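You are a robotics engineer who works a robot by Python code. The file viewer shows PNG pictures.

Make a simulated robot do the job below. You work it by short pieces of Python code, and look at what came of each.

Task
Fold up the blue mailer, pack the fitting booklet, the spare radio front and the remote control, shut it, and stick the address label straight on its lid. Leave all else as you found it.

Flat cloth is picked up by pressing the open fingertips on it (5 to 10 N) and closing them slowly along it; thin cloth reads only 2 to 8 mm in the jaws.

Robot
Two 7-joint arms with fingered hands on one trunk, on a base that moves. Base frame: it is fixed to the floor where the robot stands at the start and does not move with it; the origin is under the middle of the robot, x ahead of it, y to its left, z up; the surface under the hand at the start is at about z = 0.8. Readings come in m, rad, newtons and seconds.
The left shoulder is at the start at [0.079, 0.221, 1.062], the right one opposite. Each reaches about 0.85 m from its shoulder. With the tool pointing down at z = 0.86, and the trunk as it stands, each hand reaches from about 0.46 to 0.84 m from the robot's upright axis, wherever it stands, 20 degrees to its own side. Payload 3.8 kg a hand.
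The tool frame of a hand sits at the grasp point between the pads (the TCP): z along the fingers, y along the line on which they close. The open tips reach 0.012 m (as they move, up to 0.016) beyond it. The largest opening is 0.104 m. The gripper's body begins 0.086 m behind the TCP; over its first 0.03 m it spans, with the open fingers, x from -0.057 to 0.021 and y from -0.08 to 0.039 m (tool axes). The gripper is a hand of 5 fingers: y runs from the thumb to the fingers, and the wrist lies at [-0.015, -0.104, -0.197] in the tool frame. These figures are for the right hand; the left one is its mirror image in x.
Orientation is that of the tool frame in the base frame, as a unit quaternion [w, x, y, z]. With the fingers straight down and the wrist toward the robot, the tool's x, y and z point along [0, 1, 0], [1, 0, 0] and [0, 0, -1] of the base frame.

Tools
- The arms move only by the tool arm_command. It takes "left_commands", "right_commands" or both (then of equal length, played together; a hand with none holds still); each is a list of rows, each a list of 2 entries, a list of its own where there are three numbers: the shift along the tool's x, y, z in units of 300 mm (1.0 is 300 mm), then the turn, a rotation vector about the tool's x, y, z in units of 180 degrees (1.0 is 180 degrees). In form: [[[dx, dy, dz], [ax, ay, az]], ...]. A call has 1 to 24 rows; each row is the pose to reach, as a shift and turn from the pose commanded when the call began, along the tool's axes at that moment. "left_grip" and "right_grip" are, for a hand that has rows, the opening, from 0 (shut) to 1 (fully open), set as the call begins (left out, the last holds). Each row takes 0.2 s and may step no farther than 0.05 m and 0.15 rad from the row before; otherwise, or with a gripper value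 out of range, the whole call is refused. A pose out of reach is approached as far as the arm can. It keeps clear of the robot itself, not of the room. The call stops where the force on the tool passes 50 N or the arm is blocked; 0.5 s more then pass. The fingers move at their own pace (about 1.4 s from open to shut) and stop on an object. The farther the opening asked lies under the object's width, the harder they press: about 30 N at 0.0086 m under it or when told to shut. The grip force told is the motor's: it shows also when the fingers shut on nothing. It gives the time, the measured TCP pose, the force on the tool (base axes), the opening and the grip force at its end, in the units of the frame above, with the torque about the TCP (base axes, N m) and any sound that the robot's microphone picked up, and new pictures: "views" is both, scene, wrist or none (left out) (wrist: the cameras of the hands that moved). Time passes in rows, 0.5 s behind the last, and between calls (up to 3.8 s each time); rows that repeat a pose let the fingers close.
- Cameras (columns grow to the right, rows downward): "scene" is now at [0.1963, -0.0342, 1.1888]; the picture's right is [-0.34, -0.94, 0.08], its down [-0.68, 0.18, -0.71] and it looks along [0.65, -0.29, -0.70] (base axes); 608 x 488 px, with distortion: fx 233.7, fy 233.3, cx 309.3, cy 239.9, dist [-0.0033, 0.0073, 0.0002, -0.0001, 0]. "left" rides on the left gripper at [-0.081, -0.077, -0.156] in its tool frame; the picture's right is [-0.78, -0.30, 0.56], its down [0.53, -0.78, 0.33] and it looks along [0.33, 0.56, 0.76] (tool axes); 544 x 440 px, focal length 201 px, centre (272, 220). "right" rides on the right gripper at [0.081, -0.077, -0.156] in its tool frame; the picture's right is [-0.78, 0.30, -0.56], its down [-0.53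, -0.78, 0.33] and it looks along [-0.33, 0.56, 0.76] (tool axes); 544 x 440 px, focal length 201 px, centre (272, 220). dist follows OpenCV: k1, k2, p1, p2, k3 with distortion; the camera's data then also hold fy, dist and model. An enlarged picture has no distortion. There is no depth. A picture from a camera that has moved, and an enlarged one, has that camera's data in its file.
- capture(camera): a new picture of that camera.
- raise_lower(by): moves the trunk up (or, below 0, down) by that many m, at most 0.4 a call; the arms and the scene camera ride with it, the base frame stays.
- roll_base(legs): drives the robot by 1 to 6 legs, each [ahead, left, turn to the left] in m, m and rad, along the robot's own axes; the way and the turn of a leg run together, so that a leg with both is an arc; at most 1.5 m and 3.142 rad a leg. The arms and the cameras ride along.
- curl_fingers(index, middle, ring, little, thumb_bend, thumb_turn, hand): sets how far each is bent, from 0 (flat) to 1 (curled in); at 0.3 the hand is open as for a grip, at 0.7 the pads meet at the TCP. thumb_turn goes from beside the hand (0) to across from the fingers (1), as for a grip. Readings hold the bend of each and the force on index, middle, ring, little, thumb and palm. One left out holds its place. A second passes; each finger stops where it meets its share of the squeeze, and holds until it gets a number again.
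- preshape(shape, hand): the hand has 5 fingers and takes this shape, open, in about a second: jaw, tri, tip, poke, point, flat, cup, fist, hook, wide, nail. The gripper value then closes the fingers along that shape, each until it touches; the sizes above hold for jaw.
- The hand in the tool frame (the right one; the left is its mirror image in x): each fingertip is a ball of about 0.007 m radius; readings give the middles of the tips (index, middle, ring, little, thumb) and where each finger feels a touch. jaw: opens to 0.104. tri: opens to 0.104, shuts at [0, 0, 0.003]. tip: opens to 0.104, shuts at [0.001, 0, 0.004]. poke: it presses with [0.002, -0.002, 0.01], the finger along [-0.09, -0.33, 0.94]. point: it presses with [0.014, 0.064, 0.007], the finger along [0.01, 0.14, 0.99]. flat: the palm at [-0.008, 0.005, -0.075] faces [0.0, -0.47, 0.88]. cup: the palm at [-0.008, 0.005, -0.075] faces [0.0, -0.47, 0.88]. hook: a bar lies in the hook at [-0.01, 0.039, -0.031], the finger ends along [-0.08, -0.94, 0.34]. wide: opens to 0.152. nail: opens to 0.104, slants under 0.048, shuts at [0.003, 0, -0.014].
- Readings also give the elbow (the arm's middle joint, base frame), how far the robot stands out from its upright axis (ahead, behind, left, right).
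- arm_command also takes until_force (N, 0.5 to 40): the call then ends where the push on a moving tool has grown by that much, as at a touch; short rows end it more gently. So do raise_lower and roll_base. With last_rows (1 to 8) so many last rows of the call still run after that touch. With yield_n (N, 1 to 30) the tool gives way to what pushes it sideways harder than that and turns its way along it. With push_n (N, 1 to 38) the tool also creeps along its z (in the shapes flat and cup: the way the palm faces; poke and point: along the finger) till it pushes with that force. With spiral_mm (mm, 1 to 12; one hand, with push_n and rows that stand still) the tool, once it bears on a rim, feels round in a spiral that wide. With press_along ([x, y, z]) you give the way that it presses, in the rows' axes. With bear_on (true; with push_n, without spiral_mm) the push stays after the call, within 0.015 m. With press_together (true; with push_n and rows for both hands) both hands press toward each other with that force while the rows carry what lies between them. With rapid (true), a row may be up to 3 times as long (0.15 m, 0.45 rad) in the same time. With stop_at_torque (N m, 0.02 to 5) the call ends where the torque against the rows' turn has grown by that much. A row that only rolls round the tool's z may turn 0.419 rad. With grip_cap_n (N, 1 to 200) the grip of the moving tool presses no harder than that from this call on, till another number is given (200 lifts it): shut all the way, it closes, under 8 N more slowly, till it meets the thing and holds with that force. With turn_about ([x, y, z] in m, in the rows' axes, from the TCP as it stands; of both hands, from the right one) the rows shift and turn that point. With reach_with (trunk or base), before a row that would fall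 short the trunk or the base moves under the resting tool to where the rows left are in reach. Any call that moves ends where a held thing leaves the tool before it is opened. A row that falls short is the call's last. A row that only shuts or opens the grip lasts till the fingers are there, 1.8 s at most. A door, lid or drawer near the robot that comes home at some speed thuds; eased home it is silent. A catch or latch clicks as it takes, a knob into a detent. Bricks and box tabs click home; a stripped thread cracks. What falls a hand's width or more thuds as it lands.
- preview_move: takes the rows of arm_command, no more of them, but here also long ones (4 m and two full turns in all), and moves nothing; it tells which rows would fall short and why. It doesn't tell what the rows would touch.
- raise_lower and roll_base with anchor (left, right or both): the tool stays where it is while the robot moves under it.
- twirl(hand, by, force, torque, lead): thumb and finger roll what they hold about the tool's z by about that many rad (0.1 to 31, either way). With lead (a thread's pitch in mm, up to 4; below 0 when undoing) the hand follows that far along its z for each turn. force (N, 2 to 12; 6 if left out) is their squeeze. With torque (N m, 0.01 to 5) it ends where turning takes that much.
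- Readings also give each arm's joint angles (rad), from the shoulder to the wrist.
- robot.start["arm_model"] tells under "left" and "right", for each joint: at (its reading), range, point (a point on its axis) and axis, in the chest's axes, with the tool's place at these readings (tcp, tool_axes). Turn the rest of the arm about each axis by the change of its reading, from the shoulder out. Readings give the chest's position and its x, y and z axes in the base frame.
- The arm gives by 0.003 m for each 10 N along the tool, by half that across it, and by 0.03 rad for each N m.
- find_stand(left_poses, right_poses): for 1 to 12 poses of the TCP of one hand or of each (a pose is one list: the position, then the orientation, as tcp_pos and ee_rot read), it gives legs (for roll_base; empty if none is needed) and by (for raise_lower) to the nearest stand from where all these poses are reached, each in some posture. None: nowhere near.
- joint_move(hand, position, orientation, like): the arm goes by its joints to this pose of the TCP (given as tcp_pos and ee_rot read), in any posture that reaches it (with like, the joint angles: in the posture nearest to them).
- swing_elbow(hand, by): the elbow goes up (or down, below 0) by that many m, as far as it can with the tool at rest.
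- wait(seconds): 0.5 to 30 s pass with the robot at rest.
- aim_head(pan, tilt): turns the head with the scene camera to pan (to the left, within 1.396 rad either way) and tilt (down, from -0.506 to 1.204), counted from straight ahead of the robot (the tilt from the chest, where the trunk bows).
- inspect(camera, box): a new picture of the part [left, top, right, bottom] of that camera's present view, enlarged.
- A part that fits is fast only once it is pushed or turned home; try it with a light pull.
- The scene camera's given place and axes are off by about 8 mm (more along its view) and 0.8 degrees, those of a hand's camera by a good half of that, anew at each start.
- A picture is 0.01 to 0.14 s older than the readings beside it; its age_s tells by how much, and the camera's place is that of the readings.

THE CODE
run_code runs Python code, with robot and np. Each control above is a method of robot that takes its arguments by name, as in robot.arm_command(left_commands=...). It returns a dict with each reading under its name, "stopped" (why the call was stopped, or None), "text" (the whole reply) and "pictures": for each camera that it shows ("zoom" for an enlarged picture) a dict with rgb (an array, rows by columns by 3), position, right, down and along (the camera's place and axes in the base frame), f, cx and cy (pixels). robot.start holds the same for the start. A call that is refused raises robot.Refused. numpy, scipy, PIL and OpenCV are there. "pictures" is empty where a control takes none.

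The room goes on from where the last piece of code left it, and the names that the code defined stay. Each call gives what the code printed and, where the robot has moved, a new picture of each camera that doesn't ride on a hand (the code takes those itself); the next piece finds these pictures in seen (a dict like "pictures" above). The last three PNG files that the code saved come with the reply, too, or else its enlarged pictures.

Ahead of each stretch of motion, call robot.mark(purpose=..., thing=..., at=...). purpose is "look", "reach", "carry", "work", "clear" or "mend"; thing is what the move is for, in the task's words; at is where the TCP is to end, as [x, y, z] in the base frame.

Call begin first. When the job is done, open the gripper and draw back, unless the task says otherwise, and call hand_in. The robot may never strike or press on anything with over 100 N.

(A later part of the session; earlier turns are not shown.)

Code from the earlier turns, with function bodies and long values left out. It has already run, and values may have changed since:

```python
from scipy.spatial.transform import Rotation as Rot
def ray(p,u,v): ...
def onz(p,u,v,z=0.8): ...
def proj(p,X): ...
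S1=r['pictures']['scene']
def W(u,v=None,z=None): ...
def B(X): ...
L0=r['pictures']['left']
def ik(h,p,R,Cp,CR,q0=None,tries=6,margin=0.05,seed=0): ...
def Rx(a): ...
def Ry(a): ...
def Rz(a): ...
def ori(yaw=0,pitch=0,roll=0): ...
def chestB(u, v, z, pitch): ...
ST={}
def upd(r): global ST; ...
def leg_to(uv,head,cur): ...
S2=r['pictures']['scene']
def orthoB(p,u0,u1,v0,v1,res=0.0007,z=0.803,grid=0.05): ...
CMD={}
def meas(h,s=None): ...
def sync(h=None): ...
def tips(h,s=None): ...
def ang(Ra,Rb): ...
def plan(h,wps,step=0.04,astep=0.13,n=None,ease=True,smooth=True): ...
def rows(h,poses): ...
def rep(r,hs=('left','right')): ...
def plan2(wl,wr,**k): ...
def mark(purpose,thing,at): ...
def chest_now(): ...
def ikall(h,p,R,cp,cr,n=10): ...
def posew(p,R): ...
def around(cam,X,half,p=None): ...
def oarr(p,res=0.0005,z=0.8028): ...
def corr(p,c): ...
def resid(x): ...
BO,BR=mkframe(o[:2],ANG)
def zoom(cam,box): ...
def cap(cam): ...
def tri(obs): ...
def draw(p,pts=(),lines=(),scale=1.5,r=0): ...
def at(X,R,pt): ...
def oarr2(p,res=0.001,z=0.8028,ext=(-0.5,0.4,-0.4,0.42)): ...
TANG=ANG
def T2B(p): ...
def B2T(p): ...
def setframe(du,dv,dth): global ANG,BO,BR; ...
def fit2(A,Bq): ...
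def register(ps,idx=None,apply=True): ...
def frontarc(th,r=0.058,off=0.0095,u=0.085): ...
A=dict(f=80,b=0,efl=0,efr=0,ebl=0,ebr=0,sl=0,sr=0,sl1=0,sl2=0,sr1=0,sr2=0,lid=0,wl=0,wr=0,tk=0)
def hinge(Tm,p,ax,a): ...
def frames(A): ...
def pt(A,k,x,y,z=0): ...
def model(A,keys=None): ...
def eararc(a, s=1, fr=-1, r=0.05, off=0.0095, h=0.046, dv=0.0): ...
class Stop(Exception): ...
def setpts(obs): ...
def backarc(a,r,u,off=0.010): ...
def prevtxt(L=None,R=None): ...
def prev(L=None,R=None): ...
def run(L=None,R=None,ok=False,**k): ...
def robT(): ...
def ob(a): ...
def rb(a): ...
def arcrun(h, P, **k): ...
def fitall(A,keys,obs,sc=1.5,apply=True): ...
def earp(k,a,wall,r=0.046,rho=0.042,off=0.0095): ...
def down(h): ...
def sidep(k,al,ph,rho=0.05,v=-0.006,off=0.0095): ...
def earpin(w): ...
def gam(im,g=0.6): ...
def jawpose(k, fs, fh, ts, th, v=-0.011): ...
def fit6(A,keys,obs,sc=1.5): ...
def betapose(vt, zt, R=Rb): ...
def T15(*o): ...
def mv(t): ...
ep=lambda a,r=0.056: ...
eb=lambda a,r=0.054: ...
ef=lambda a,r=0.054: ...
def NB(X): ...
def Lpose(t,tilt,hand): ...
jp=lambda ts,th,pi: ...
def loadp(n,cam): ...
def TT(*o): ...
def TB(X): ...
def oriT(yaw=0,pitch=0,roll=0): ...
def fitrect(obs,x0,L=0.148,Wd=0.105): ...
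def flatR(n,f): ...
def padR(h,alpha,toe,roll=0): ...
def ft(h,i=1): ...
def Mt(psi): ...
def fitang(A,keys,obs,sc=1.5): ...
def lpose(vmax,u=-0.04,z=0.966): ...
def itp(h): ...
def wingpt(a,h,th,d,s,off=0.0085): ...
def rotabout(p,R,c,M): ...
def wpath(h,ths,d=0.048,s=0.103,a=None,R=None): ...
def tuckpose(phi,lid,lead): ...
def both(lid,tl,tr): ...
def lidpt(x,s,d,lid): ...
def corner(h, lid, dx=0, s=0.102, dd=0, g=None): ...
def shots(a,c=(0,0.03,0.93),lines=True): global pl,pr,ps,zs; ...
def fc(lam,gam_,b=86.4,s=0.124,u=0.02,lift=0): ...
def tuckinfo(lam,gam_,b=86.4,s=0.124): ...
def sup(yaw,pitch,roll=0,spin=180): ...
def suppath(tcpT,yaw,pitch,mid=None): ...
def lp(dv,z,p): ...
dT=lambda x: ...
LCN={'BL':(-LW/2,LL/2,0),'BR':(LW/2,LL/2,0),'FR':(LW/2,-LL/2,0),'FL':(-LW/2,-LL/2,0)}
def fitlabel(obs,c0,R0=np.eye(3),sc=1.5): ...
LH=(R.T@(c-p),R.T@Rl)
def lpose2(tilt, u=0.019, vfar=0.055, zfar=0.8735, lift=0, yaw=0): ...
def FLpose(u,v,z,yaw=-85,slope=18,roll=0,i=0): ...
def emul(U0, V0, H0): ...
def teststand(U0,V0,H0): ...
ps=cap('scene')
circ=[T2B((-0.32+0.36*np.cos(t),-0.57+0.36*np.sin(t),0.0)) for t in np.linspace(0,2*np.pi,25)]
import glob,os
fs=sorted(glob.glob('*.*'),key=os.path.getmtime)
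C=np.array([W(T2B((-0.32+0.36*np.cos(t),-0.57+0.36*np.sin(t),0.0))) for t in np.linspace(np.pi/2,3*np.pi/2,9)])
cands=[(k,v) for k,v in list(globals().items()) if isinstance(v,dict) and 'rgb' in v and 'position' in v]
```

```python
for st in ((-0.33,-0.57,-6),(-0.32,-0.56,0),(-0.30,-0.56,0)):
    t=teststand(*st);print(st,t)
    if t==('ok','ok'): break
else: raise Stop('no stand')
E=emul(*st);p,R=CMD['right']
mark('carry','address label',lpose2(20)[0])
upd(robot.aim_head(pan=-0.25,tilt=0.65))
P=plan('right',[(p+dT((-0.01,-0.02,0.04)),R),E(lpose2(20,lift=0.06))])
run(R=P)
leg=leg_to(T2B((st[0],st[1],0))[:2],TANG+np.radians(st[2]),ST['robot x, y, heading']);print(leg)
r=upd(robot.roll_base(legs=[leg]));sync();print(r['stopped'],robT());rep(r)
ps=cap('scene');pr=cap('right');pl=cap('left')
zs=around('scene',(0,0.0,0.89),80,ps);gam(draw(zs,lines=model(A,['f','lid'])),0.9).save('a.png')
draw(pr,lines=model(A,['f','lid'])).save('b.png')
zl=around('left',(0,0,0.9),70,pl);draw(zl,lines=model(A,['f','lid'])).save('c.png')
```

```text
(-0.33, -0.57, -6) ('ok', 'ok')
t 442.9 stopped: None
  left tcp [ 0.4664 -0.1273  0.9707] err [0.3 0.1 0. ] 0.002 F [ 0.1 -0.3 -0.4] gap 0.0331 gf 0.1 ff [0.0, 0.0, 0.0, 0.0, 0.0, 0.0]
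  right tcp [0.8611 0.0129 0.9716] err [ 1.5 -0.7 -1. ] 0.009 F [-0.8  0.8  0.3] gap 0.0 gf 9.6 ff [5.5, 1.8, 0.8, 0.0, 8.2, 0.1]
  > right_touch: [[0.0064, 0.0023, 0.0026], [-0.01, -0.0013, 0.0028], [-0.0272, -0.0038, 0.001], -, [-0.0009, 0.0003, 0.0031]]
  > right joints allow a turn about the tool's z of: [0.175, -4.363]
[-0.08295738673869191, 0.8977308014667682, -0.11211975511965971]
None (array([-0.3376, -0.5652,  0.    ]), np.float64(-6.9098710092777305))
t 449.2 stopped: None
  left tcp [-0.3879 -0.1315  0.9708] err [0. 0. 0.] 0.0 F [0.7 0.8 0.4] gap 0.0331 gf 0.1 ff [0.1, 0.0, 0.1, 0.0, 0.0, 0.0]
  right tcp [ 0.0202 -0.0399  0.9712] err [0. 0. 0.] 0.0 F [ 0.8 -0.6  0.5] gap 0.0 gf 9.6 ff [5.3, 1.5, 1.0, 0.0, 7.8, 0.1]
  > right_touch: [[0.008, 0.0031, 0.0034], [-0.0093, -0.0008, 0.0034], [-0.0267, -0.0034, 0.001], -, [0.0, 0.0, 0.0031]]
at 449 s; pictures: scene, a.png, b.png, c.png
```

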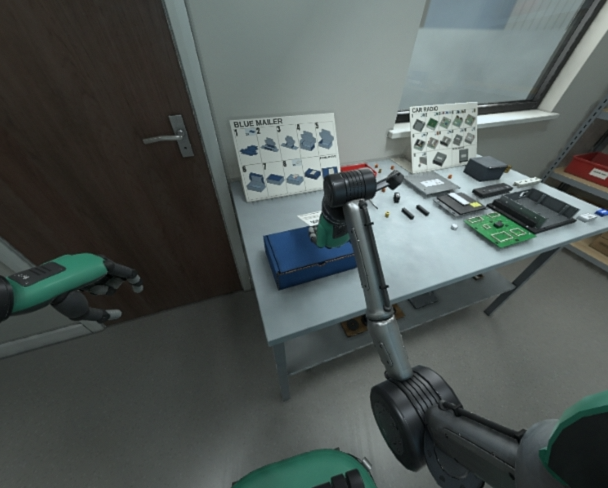

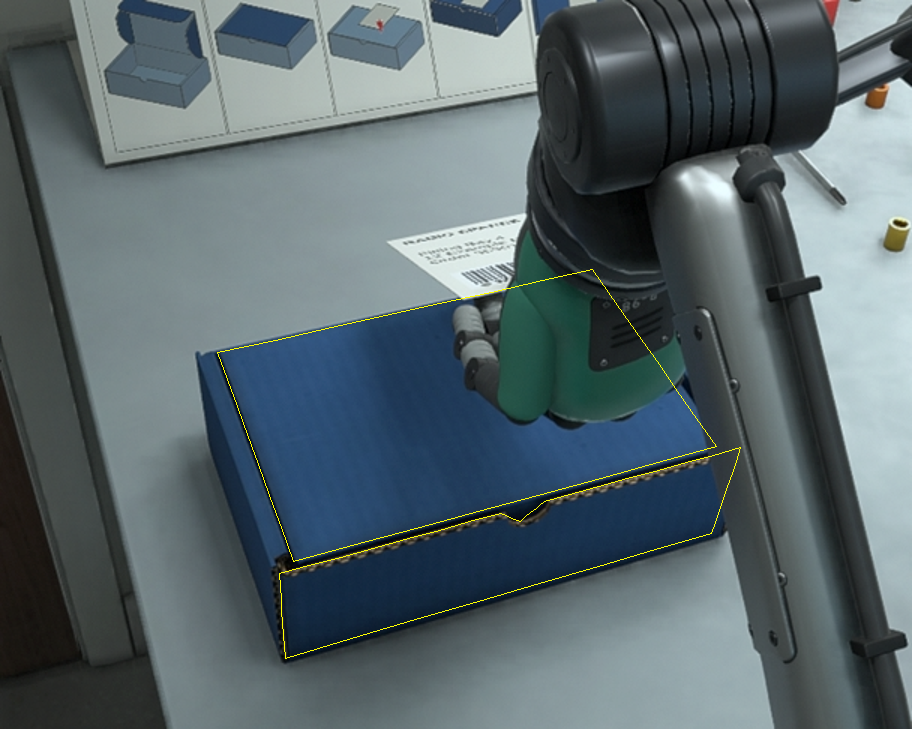

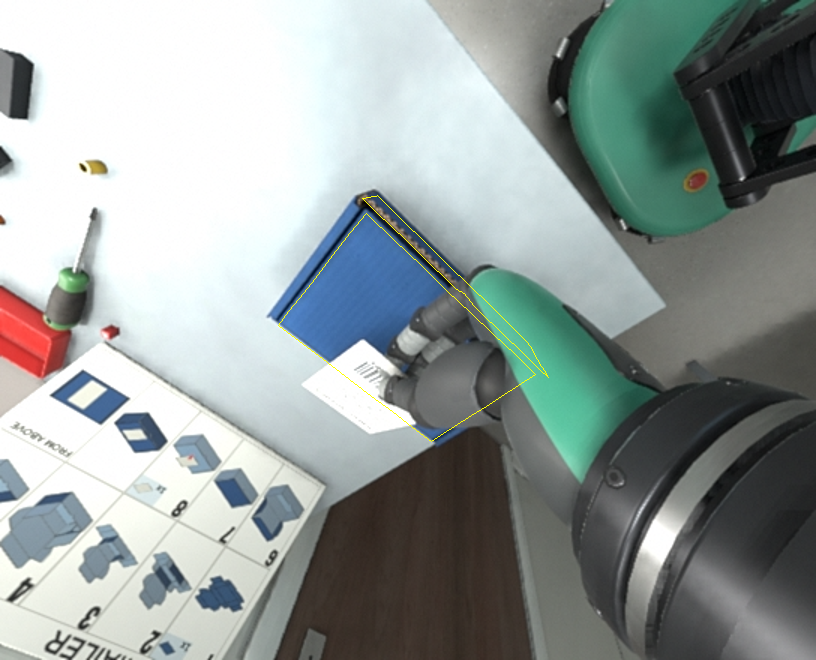

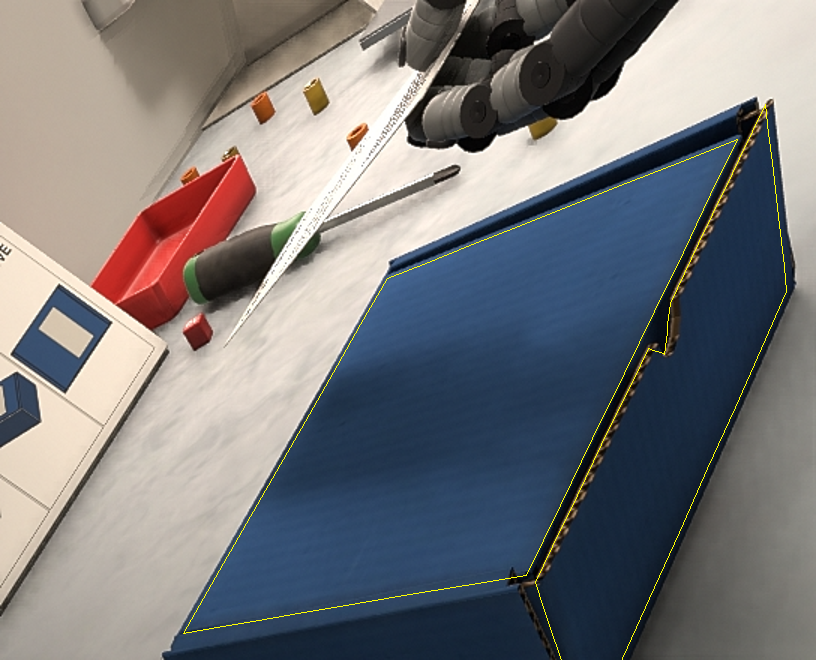

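```python
p,R=meas('right');c=p+R@LH[0];Rl=R@LH[1]
def lcorners(c,Rl): return [c+Rl@np.array(LCN[k]) for k in ('BL','BR','FR','FL')]
LCs=lcorners(c,Rl)
zr=around('right',c,70,pr);draw(zr,pts=LCs).save('b.png')
zl=around('left',c,45,pl);draw(zl,pts=LCs).save('c.png')
zs=around('scene',c,30,ps);draw(zs,pts=LCs).save('a.png')
```

```text
at 449 s; pictures: b.png, c.png, a.png
```

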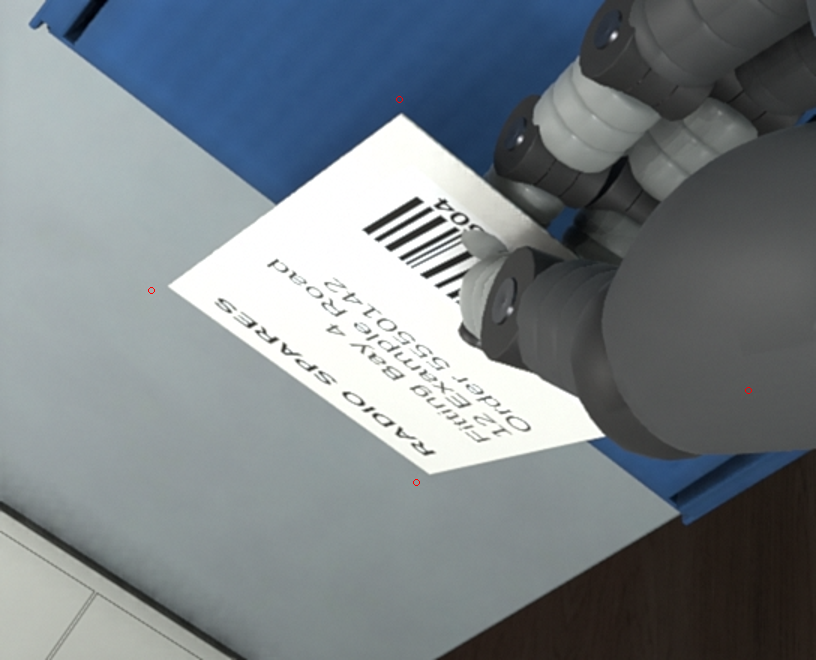

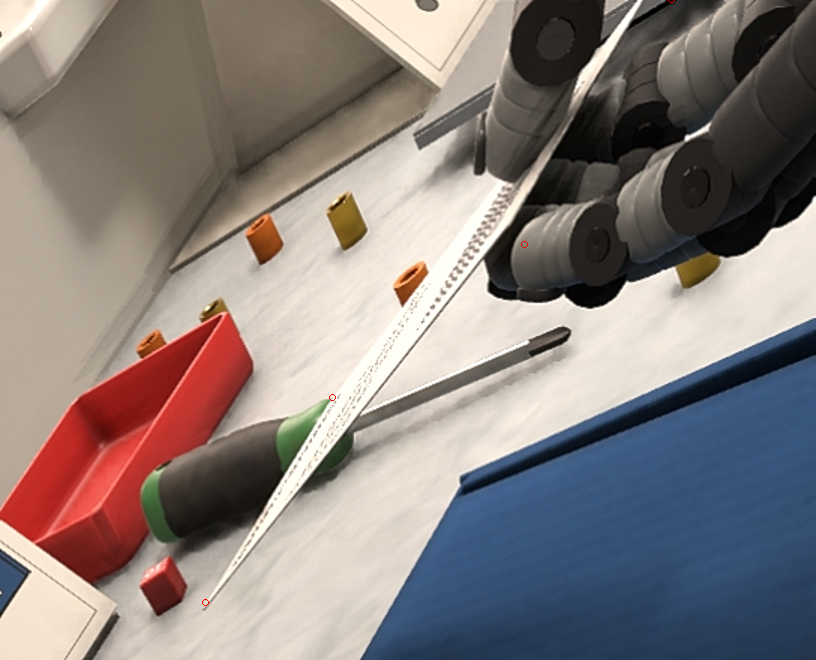

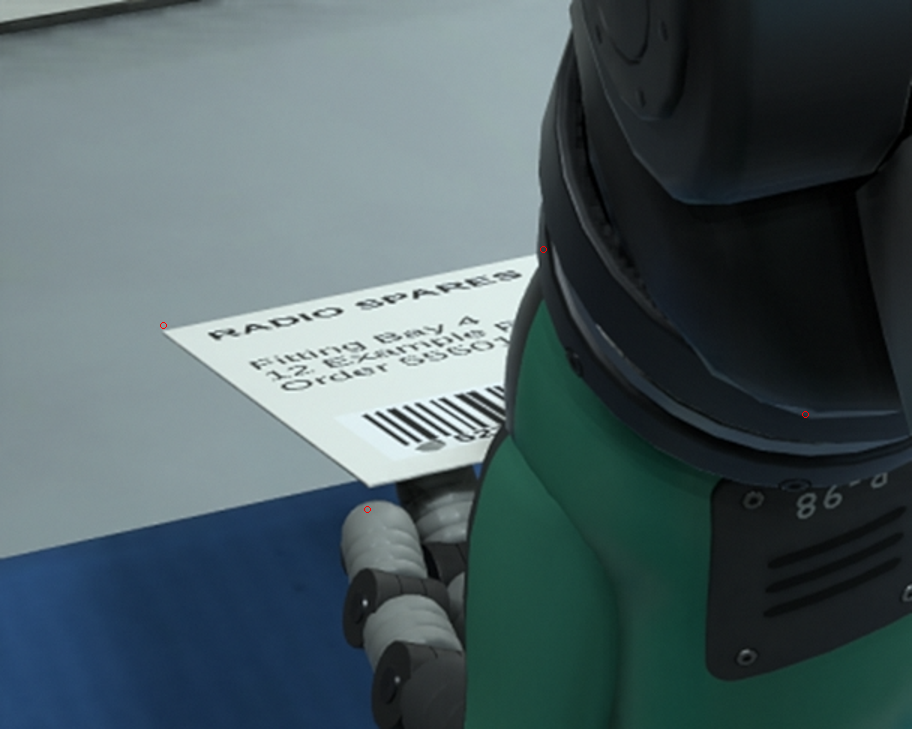

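```python
obs=[(zr,430,474,'BL'),(zr,168,287,'BR'),(zr,402,113,'FR'),(zs,159,331,'BL'),(zs,369,488,'FL'),(zl,203,610,'BL')]
c2,Rl2=fitlabel(obs,c,Rl)
print('before',c,np.round(Rot.from_matrix(Rl).as_euler('ZXY',degrees=True),1))
print('BL',T15((zr,430,474),(zs,159,331),(zl,203,610)))
LH2=(R.T@(c2-p),R.T@Rl2);print('tips in label',(tips('right')-c2)@Rl2)
# lid's back edge and right edge as the hand camera sees them
for px in ((76,42),(679,513)): print('lid back corner',B(onz(zr,(px[0]+.5)/1.5-.5,(px[1]+.5)/1.5-.5,0.8738)))
print(pt(A,'lid',0.1065,0.145),pt(A,'lid',0,0.2885))
draw(zl,pts=lcorners(c2,Rl2),lines=[lcorners(c2,Rl2)+lcorners(c2,Rl2)[:1]]).save('c.png');draw(zr,lines=[lcorners(c2,Rl2)+lcorners(c2,Rl2)[:1]]).save('b.png')
```

```text
res [-0.6  2.  -0.  -0.3 -0.8 -0.2 -0.5  0.8 -0.9  0.3  1.3 -0.4] centre [0.0174 0.0031 0.9522] yaw,pitch,roll [ -0.1 -22.5   1.2]
before [0.0188 0.0037 0.9514] [ -0.9 -19.9  -0.3]
BL (array([-0.02  ,  0.0563,  0.9308]), [1.8, 0.9, 1.2])
tips in label [[ 0.0105 -0.0431 -0.0038]
 [-0.0063 -0.0437 -0.0059]
 [-0.0232 -0.0464 -0.0065]
 [-0.0384 -0.0586 -0.009 ]
 [ 0.0025 -0.0438  0.0068]]
lid back corner [0.1082 0.065  0.8738]
lid back corner [-0.1102  0.0679  0.8738]
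[0.1065 0.0701 0.8723] [ 0.     -0.0734  0.8681]
at 449 s; pictures: c.png, b.png
```

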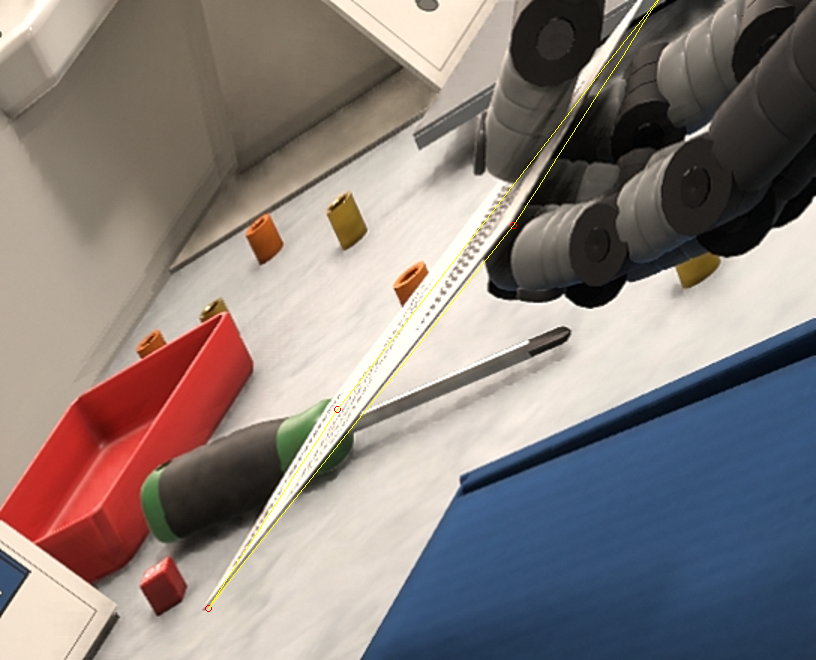

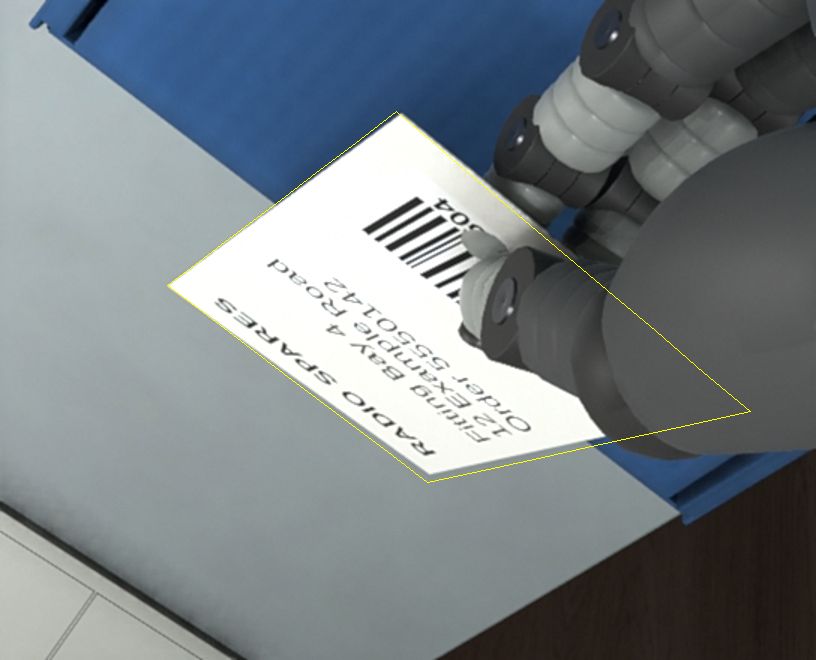

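```python
def nrm(p,a,b):
    f=lambda q:ray(p,(q[0]+.5)/1.5-.5,(q[1]+.5)/1.5-.5);n=BR.T@np.cross(f(a),f(b));return n/np.linalg.norm(n)
def dirn(*ns):
    d=np.linalg.svd(np.array(ns))[2][-1];return d*np.sign(d[np.argmax(abs(d))])
far=dirn(nrm(zs,(159,331),(540,254)),nrm(zr,(168,287),(430,474)))
left=dirn(nrm(zs,(159,331),(369,488)),nrm(zr,(430,474),(604,437)),nrm(zl,(203,610),(512,222)))
print('far edge',far,'yaw',np.degrees(np.arctan2(far[1],far[0])),'left edge',left,'yaw',-np.degrees(np.arctan2(left[0],left[1])))
for nm,n in (('lid back, hand cam',nrm(zr,(76,42),(679,513))),('lid back, scene',nrm(zs,(0,558),(365,485)))):
    d=np.cross(n,[0,0,1]);d*=np.sign(d[0]);print(nm,np.degrees(np.arctan2(d[1],d[0])))
print(nrm(zs,(159,331),(540,254)),nrm(zr,(168,287),(430,474)))
```

```text
far edge [ 0.9947  0.0794 -0.0654] yaw 4.561742144812819 left edge [ 0.0092  0.9229 -0.3849] yaw -0.5688097735787433
lid back, hand cam -0.7395588554805155
lid back, scene -1.7697293834356127
[-0.0031 -0.6124 -0.7906] [-0.0051  0.6732  0.7394]
at 449 s; pictures: none, as the robot has not moved
```

```python
LH=LH2;TILT=22
tgt=lpose2(TILT,vfar=0.055,zfar=0.8736,yaw=-0.4);print(tgt[0],ang(tgt[1],CMD['right'][1]))
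mark('carry','address label',tgt[0])
upd(robot.preshape(shape='flat',hand='left'))
HU,HV=0.014,0.038;hz=0.8736+(0.055-HV)*np.tan(np.radians(TILT))+0.0076
wl=[FLpose(-0.13,0.01,0.955,-62,20),FLpose(-0.02,HV,0.925,-75,25),FLpose(HU,HV,hz+0.012,-75,25)]
L=plan('left',wl);Rr=plan('right',[lpose2(TILT,zfar=0.8736,yaw=-0.4,lift=0.004)],n=7)
print(len(L),prevtxt(L,Rr))
run(L=L,R=Rr)
print(tips('left'),hz)
p,R=meas('right');c=p+R@LH[0];Rl=R@LH[1];LCs=lcorners(c,Rl);print(np.array(LCs))
ps=cap('scene');pr=cap('right');pl=cap('left')
zr=around('right',c,110,pr);draw(zr,pts=LCs).save('b.png')
zl=around('left',c,90,pl);draw(zl,pts=LCs).save('c.png')
zs=around('scene',c,50,ps);draw(zs,pts=LCs).save('a.png')
```

```text
[ 0.0213 -0.0405  0.9134] 0.02179185701342557
11 every row is in reach
t 452.8 stopped: None
  left tcp [-0.08    0.0249  0.869 ] err [ 0.4 -0.2 -1.1] 0.004 F [ 0.6  0.1 -0.3] gap 0.0003 gf 0.0 ff [0.0, 0.0, 0.0, 0.0, 0.0, 0.0]
  right tcp [ 0.0212 -0.0389  0.9188] err [-0.1  1.6  1.4] 0.007 F [0.9 0.5 0.2] gap 0.0 gf 10.1 ff [5.5, 1.3, 1.1, 0.0, 7.8, 0.0]
  > right_touch: [[0.0067, 0.001, 0.0036], [-0.0098, -0.0011, 0.0028], [-0.0283, -0.0036, 0.0016], -, [0.0005, 0.0005, 0.0027]]
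  > left joints allow a turn about the tool's z of: [0.175, -1.92]
  > right joints allow a turn about the tool's z of: [0.175, -5.061]
[[ 0.0148  0.0377  0.8983]
 [ 0.0186  0.0624  0.893 ]
 [ 0.0029  0.0797  0.8939]
 [-0.0228  0.0968  0.909 ]
 [-0.0186 -0.0006  0.9186]] 0.8880684458391978
[[-0.0197  0.0567  0.8794]
 [ 0.0563  0.0566  0.879 ]
 [ 0.0563 -0.0483  0.9211]
 [-0.0197 -0.0481  0.9215]]
at 453 s; pictures: scene, b.png, c.png, a.png
```

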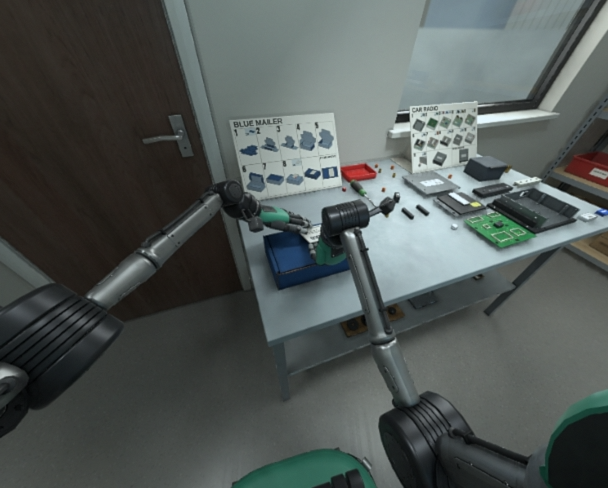

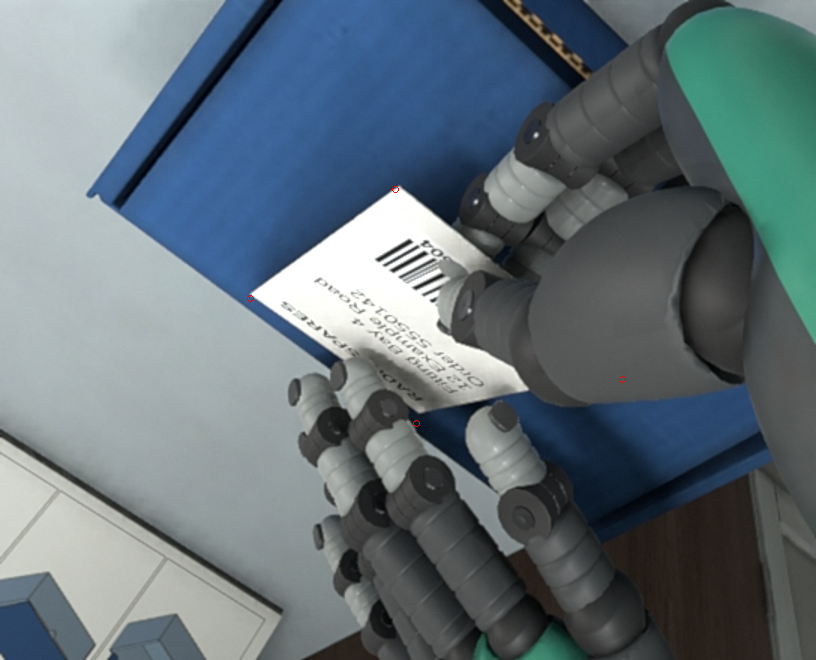

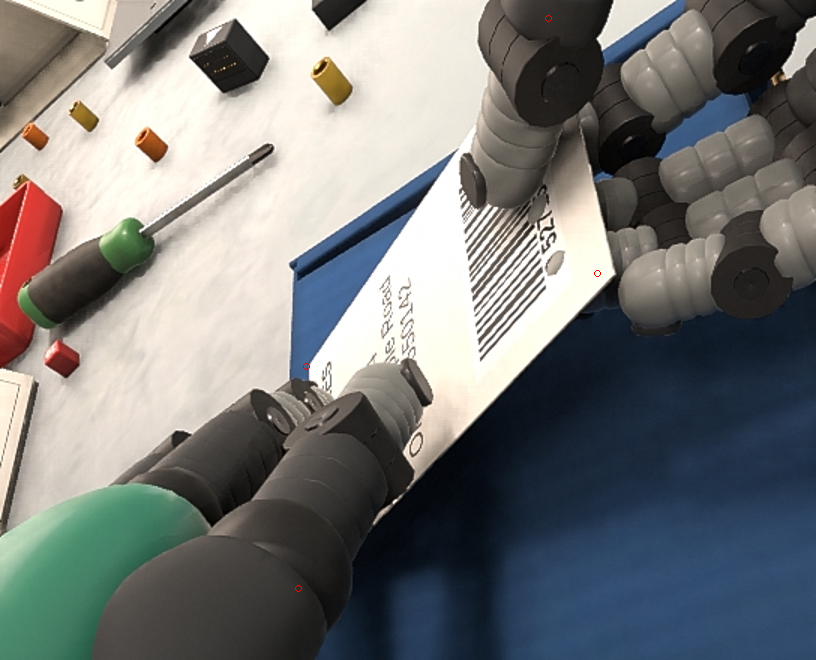

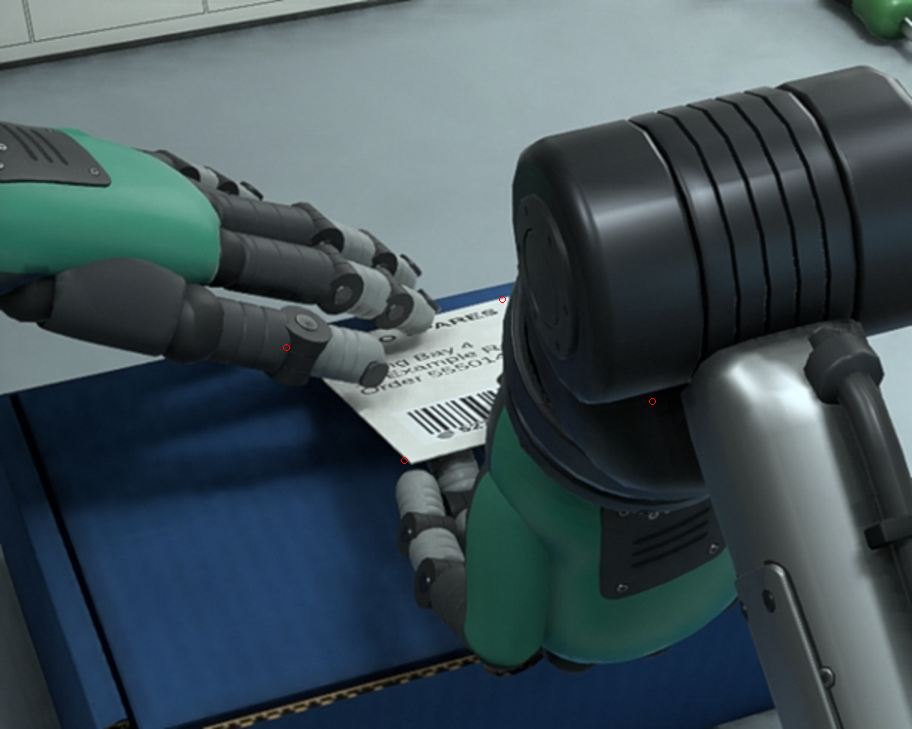

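```python
obs=[(zr,419,412,'BL'),(zr,250,294,'BR'),(zr,400,186,'FR'),(zs,412,464,'FL'),(zl,615,276,'FL'),(zl,308,368,'BR')]
c2,Rl2=fitlabel(obs,c,Rl)
left=dirn(nrm(zs,(323,381),(412,464)),nrm(zr,(419,412),(527,391)),nrm(zl,(374,524),(615,276)))
print('left edge',left,'yaw',-np.degrees(np.arctan2(left[0],left[1])))
right=dirn(nrm(zr,(250,294),(400,186)),nrm(zl,(308,368),(473,130)))
print('right edge',right,'yaw',-np.degrees(np.arctan2(right[0],right[1])))
for nm,n in (('lid back, hand cam',nrm(zr,(118,208),(335,368))),('lid back, scene',nrm(zs,(18,392),(505,283)))):
    d=np.cross(n,[0,0,1]);d*=np.sign(d[0]);print(nm,np.degrees(np.arctan2(d[1],d[0])))
for nm,n in (('lid right, hand cam',nrm(zr,(120,208),(275,3))),('lid left, scene',nrm(zs,(18,394),(135,722)))):
    d=np.cross(n,[0,0.029*-1,1]);d*=np.sign(d[1]);print(nm,-np.degrees(np.arctan2(d[0],d[1])))
```

```text
res [ 0.3  0.5  0.1  0.1 -1.5 -0.2 -0.7  1.5 -0.7 -0.   0.6 -0.6] centre [0.0192 0.0033 0.8984] yaw,pitch,roll [  0.  -22.3  -1.7]
left edge [ 0.0111  0.9228 -0.385 ] yaw -0.6895612167693286
right edge [ 0.0098  0.9252 -0.3795] yaw -0.6042012747240536
lid back, hand cam 0.25898915067370526
lid back, scene 0.15668152346630335
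lid right, hand cam 0.47602799771945675
lid left, scene -0.3118547653983236
at 453 s; pictures: none, as the robot has not moved
```

```python
p,R=CMD['right'];cc=np.array([0.019,0.003,0.9]);pn,Rn=rotabout(p,R,cc,Rz(0.4))
pL,RLc=CMD['left']
mark('work','address label',pn+[0,-0.001,-0.0055])
run(R=[(pn+[0,-0.001,-0.004],Rn),(pn+[0,-0.001,-0.0055],Rn),(pn+[0,-0.001,-0.0055],Rn)],L=[(pL+[0,0,-0.003],RLc),(pL+[0,0,-0.007],RLc),(pL+[0,0,-0.009],RLc)])
run(L=[CMD['left']]*3,push_n=3,bear_on=True,press_along=down('left'))
print(tips('left')[:3])
p,R=meas('right');c=p+R@LH[0];Rl=R@LH[1];LCs=lcorners(c,Rl)
ps=cap('scene');pr=cap('right');pl=cap('left')
zr=around('right',c,110,pr);draw(zr,pts=LCs).save('b.png')
zl=around('left',c,90,pl);draw(zl,pts=LCs).save('c.png')
zs=around('scene',c,50,ps);draw(zs,pts=LCs).save('a.png')
```

```text
t 453.6 stopped: None
  left tcp [-0.0811  0.0235  0.8605] err [-0.7 -1.7 -0.6] 0.003 F [0.4 0.4 0.5] gap 0.0003 gf 0.0 ff [0.1, 0.1, 0.0, 0.0, 0.1, 0.1]
  right tcp [ 0.0212 -0.0405  0.914 ] err [-0.4  1.   2.1] 0.006 F [ 0.4  0.  -1.3] gap 0.0 gf 10.3 ff [5.5, 1.3, 1.0, 0.0, 7.9, 0.1]
  > right_touch: [[0.0073, 0.0008, 0.0041], [-0.0098, -0.001, 0.0032], [-0.0266, -0.0029, -0.0002], -, [0.0002, 0.0001, 0.0028]]
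  > left joints allow a turn about the tool's z of: [0.175, -1.92]
  > right joints allow a turn about the tool's z of: [0.175, -5.061]
t 454.6 stopped: None
  left tcp [-0.0811  0.0239  0.8577] err [-0.7 -1.3 -3.4] 0.005 F [ 0.  -0.3  1.6] gap 0.0003 gf 0.0 ff [0.9, 0.0, 0.0, 0.0, 0.0, 0.0]
  right tcp [ 0.021  -0.0406  0.9141] err [-0.5  0.9  2.2] 0.006 F [-1.2  0.  -0.2] gap 0.0 gf 10.0 ff [6.6, 1.1, 0.5, 0.0, 8.1, 0.0]
  > left_touch: [[-0.0142, 0.0965, -0.0208], -, -, -, -]
  > right_touch: [[0.0078, 0.0012, 0.0038], [-0.0101, -0.0005, 0.0032], [-0.0275, -0.0034, -0.0004], -, [0.0009, -0.0003, 0.0033]]
  > left joints allow a turn about the tool's z of: [0.175, -1.92]
[[0.0149 0.0369 0.8883]
 [0.0173 0.0616 0.8821]
 [0.0015 0.0788 0.8829]]
at 455 s; pictures: scene, b.png, c.png, a.png
```

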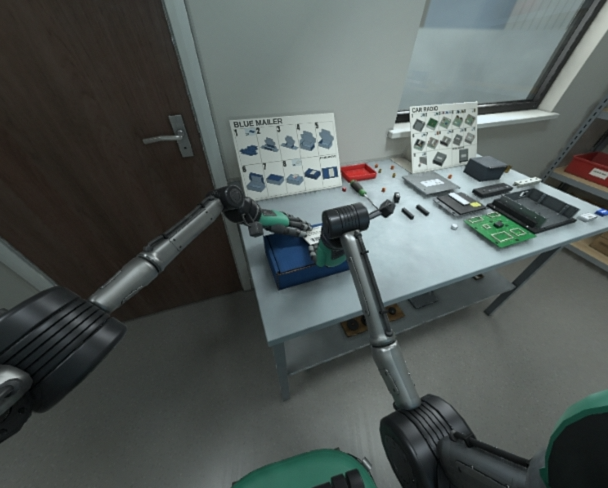

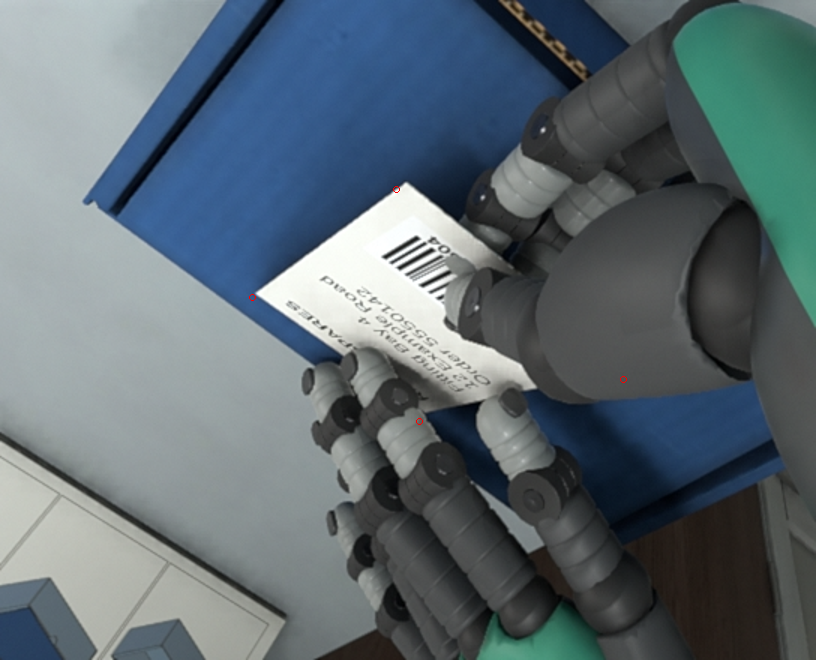

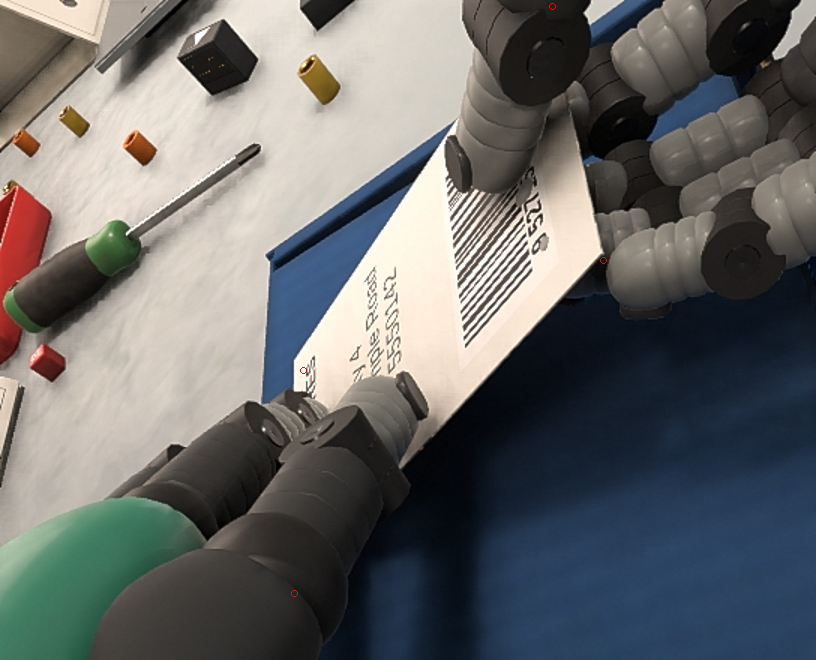

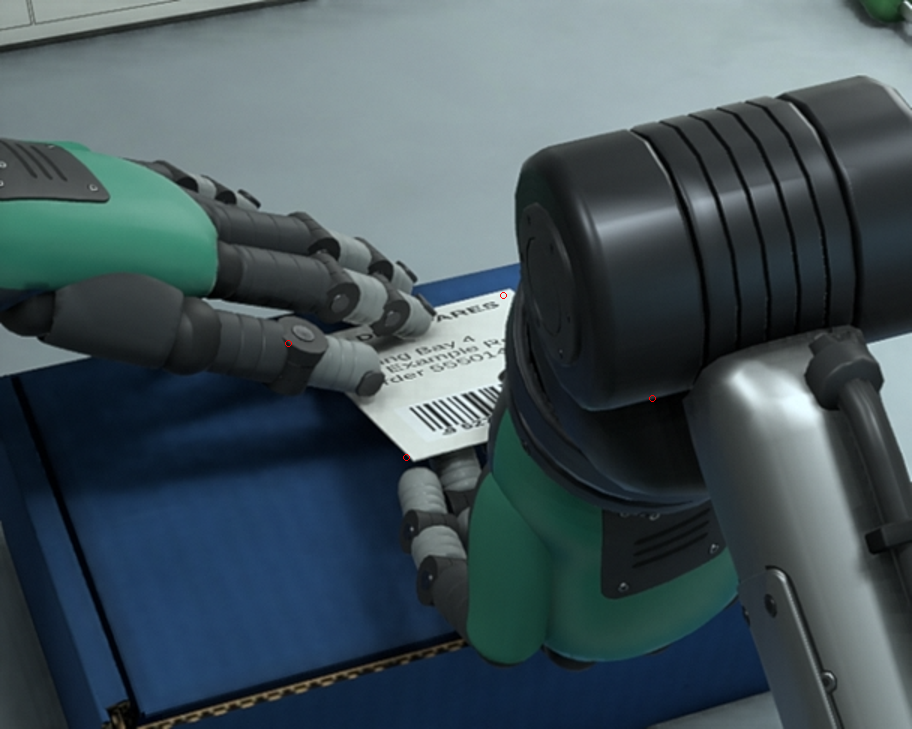

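```python
p,R=CMD['right']
mark('clear','address label',p+[0,-0.04,0])
P=[(p,R)]*2+[(p+[0,-0.005,-0.002],R),(p+[0,-0.012,-0.004],R),(p+[0,-0.02,-0.005],R),(p+[0,-0.03,-0.004],R),(p+[0,-0.038,0.0],R)]
print(prevtxt(R=P))
arcrun('right',P,rg=0.1)
ps=cap('scene');pr=cap('right');pl=cap('left')
LCs=lcorners(np.array([0.019,-0.0015,0.872]),Rx(1.7))
zr=around('right',(0.02,0,0.875),110,pr);draw(zr,pts=LCs).save('b.png')
zl=around('left',(0.02,-0.01,0.875),90,pl);draw(zl,pts=LCs).save('c.png')
zs=around('scene',(0.02,0,0.875),50,ps);draw(zs,pts=LCs).save('a.png')
print(tips('left')[:3])
```

```text
every row is in reach
t 457.3 stopped: None
  left tcp [-0.0803  0.0254  0.8529] err [ 0.8  1.6 -4.8] 0.005 F [-1.1  0.2  2.1] gap 0.0003 gf 0.0 ff [0.0, 1.6, 0.0, 0.0, 0.0, 0.0]
  right tcp [ 0.0214 -0.0793  0.9128] err [-0.1  0.2  0.9] 0.006 F [ 0.4 -0.3  1.3] gap 0.0086 gf 0.0 ff [0.0, 0.0, 0.0, 0.0, 0.0, 0.0]
  > left_touch: [-, [0.0111, 0.1057, -0.0153], -, -, -]
  > right joints allow a turn about the tool's z of: [0.349, -4.538]
[[0.0137 0.038  0.8828]
 [0.0188 0.0627 0.88  ]
 [0.0022 0.0804 0.8784]]
at 457 s; pictures: scene, b.png, c.png, a.png
```

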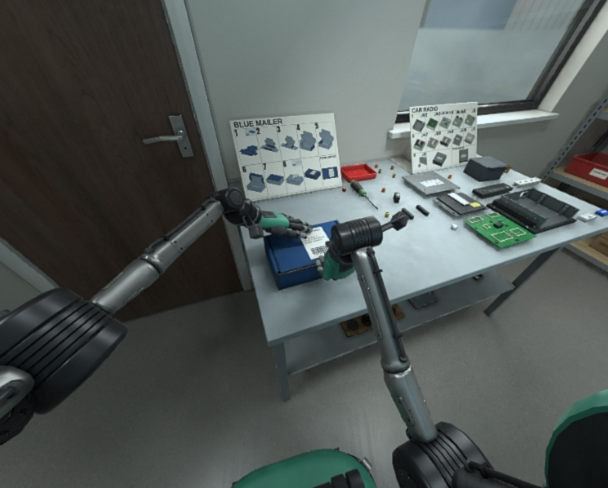

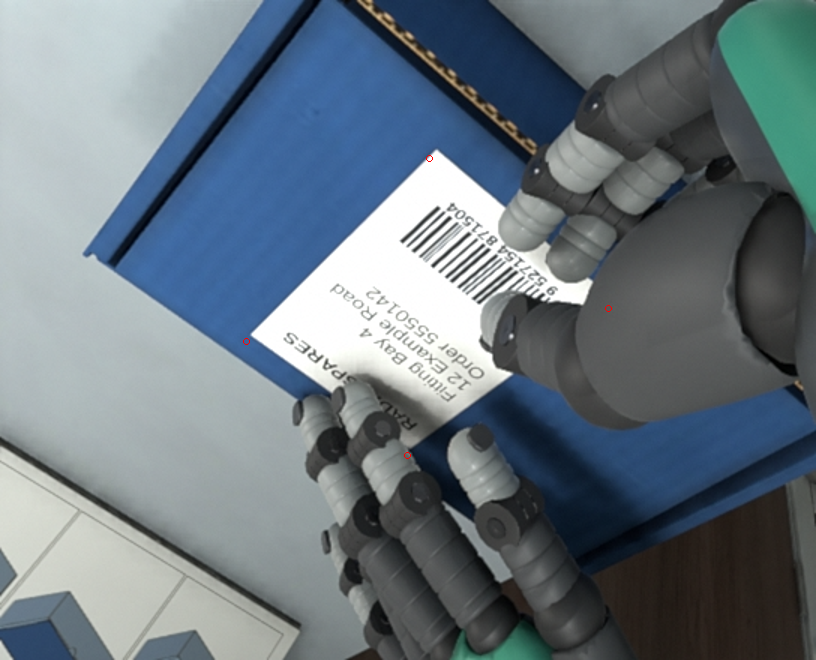

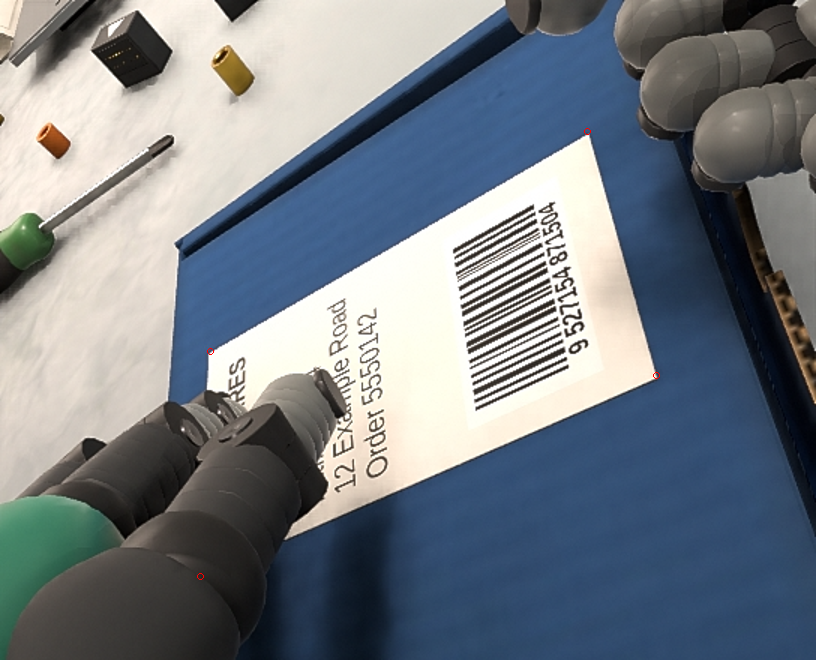

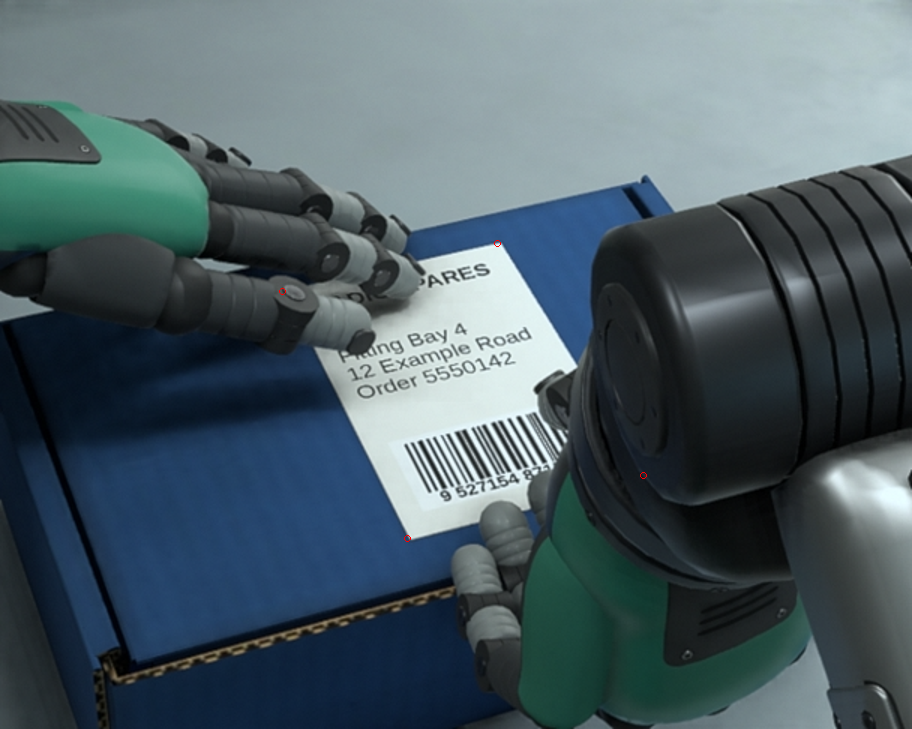

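```python
sync('left');pL,RLc=CMD['left'];p,R=CMD['right']
def lz(v): return float(pt(A,'lid',0,0.145+(0.0701-v))[2])+0.0018
def dab(u,v,dz): return FLpose(u,v,lz(v)+0.0072+dz,-82,8,0,i=1)
mark('work','address label',dab(0.042,0.024,0)[0])
L=plan('left',[(pL+[0,0,0.012],RLc),dab(0.040,0.026,0.014),dab(0.042,0.024,0.004)],step=0.025)
Rr=plan('right',[(p+[0.01,-0.012,0.025],R),(p+[0.11,0.0,0.075],R)])
print(prevtxt(L,Rr))
try: run(L=L,R=Rr,lg=None,rg=0.5,quiet=True)
except Stop as e: print('STOP',e)
print(tips('left'))
run(L=[CMD['left']]*6,push_n=10,press_along=down('left'))
print(tips('left'),CMD['left'][0]-dab(0.042,0.024,0)[0])
```

```text
every row is in reach
[[ 0.0338 -0.0003  0.8838]
 [ 0.042   0.0241  0.8833]
 [ 0.0292  0.0432  0.8805]
 [ 0.0023  0.0628  0.8892]
 [-0.0073 -0.0346  0.892 ]]
t 460.5 stopped: None
  left tcp [-0.0496 -0.0002  0.8183] err [ -0.8  -1.3 -11.5] 0.012 F [-0.7 -0.7  5.6] gap 0.0003 gf 0.0 ff [1.2, 3.2, 0.3, 0.2, 0.0, 0.0]
  right tcp [ 0.1304 -0.0795  0.9884] err [-1.1  0.   1.5] 0.003 F [ 1.2 -0.3  0.2] gap 0.0515 gf 0.1 ff [0.1, 0.0, 0.0, 0.0, 0.0, 0.0]
  > left_touch: [[-0.0126, 0.0962, -0.0209], [0.0116, 0.1074, -0.0178], -, -, -]
  > left joints allow a turn about the tool's z of: [0.175, -1.92]
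[[ 0.0338 -0.0015  0.8783]
 [ 0.0422  0.022   0.8781]
 [ 0.0286  0.0433  0.88  ]
 [ 0.0006  0.0615  0.8793]
 [-0.0092 -0.0359  0.8813]] [-0.0008 -0.0013 -0.0075]
at 461 s; pictures: scene
```

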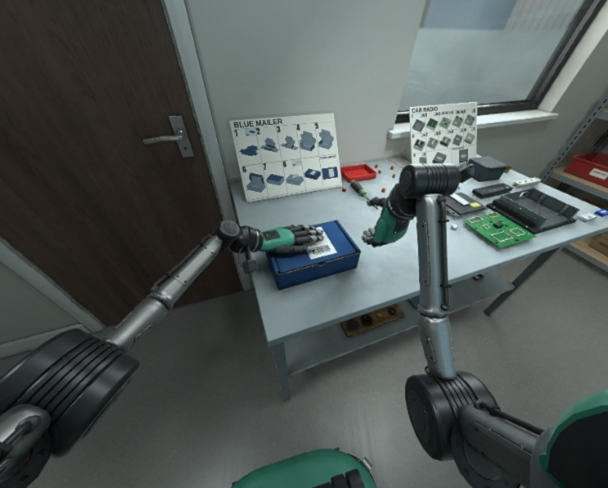

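```python
def dab(u,v,dz,sl=12): return FLpose(u,v,lz(v)+0.0072+dz,-82,sl,0,i=1)
D=-0.0125
run(L=[dab(0.042,0.023,-0.010,10),dab(0.042,0.023,D),dab(0.042,0.023,D)])
print(tips('left'))
F1=ST['left_ft_force'][2]
```

```text
t 461.6 stopped: None
  left tcp [-0.0524  0.0001  0.8247] err [-0.   0.5  4.8] 0.025 F [-2.2 -1.9 10.4] gap 0.0003 gf 0.0 ff [2.7, 6.5, 1.8, 0.1, 0.0, 0.0]
  right tcp [ 0.1297 -0.0798  0.9883] err [-1.8 -0.3  1.4] 0.003 F [ 0.  -0.7 -0.1] gap 0.0515 gf 0.0 ff [0.0, 0.0, 0.0, 0.0, 0.1, 0.1]
  > left_touch: [[-0.0119, 0.0948, -0.0199], [0.01, 0.106, -0.0175], [0.0328, 0.0978, -0.0198], -, -]
  > left joints allow a turn about the tool's z of: [0.175, -2.094]
[[ 0.0327  0.      0.8775]
 [ 0.0418  0.0237  0.8777]
 [ 0.0294  0.0449  0.8777]
 [ 0.0008  0.0628  0.8822]
 [-0.0085 -0.0347  0.8858]]
at 462 s; pictures: scene
```

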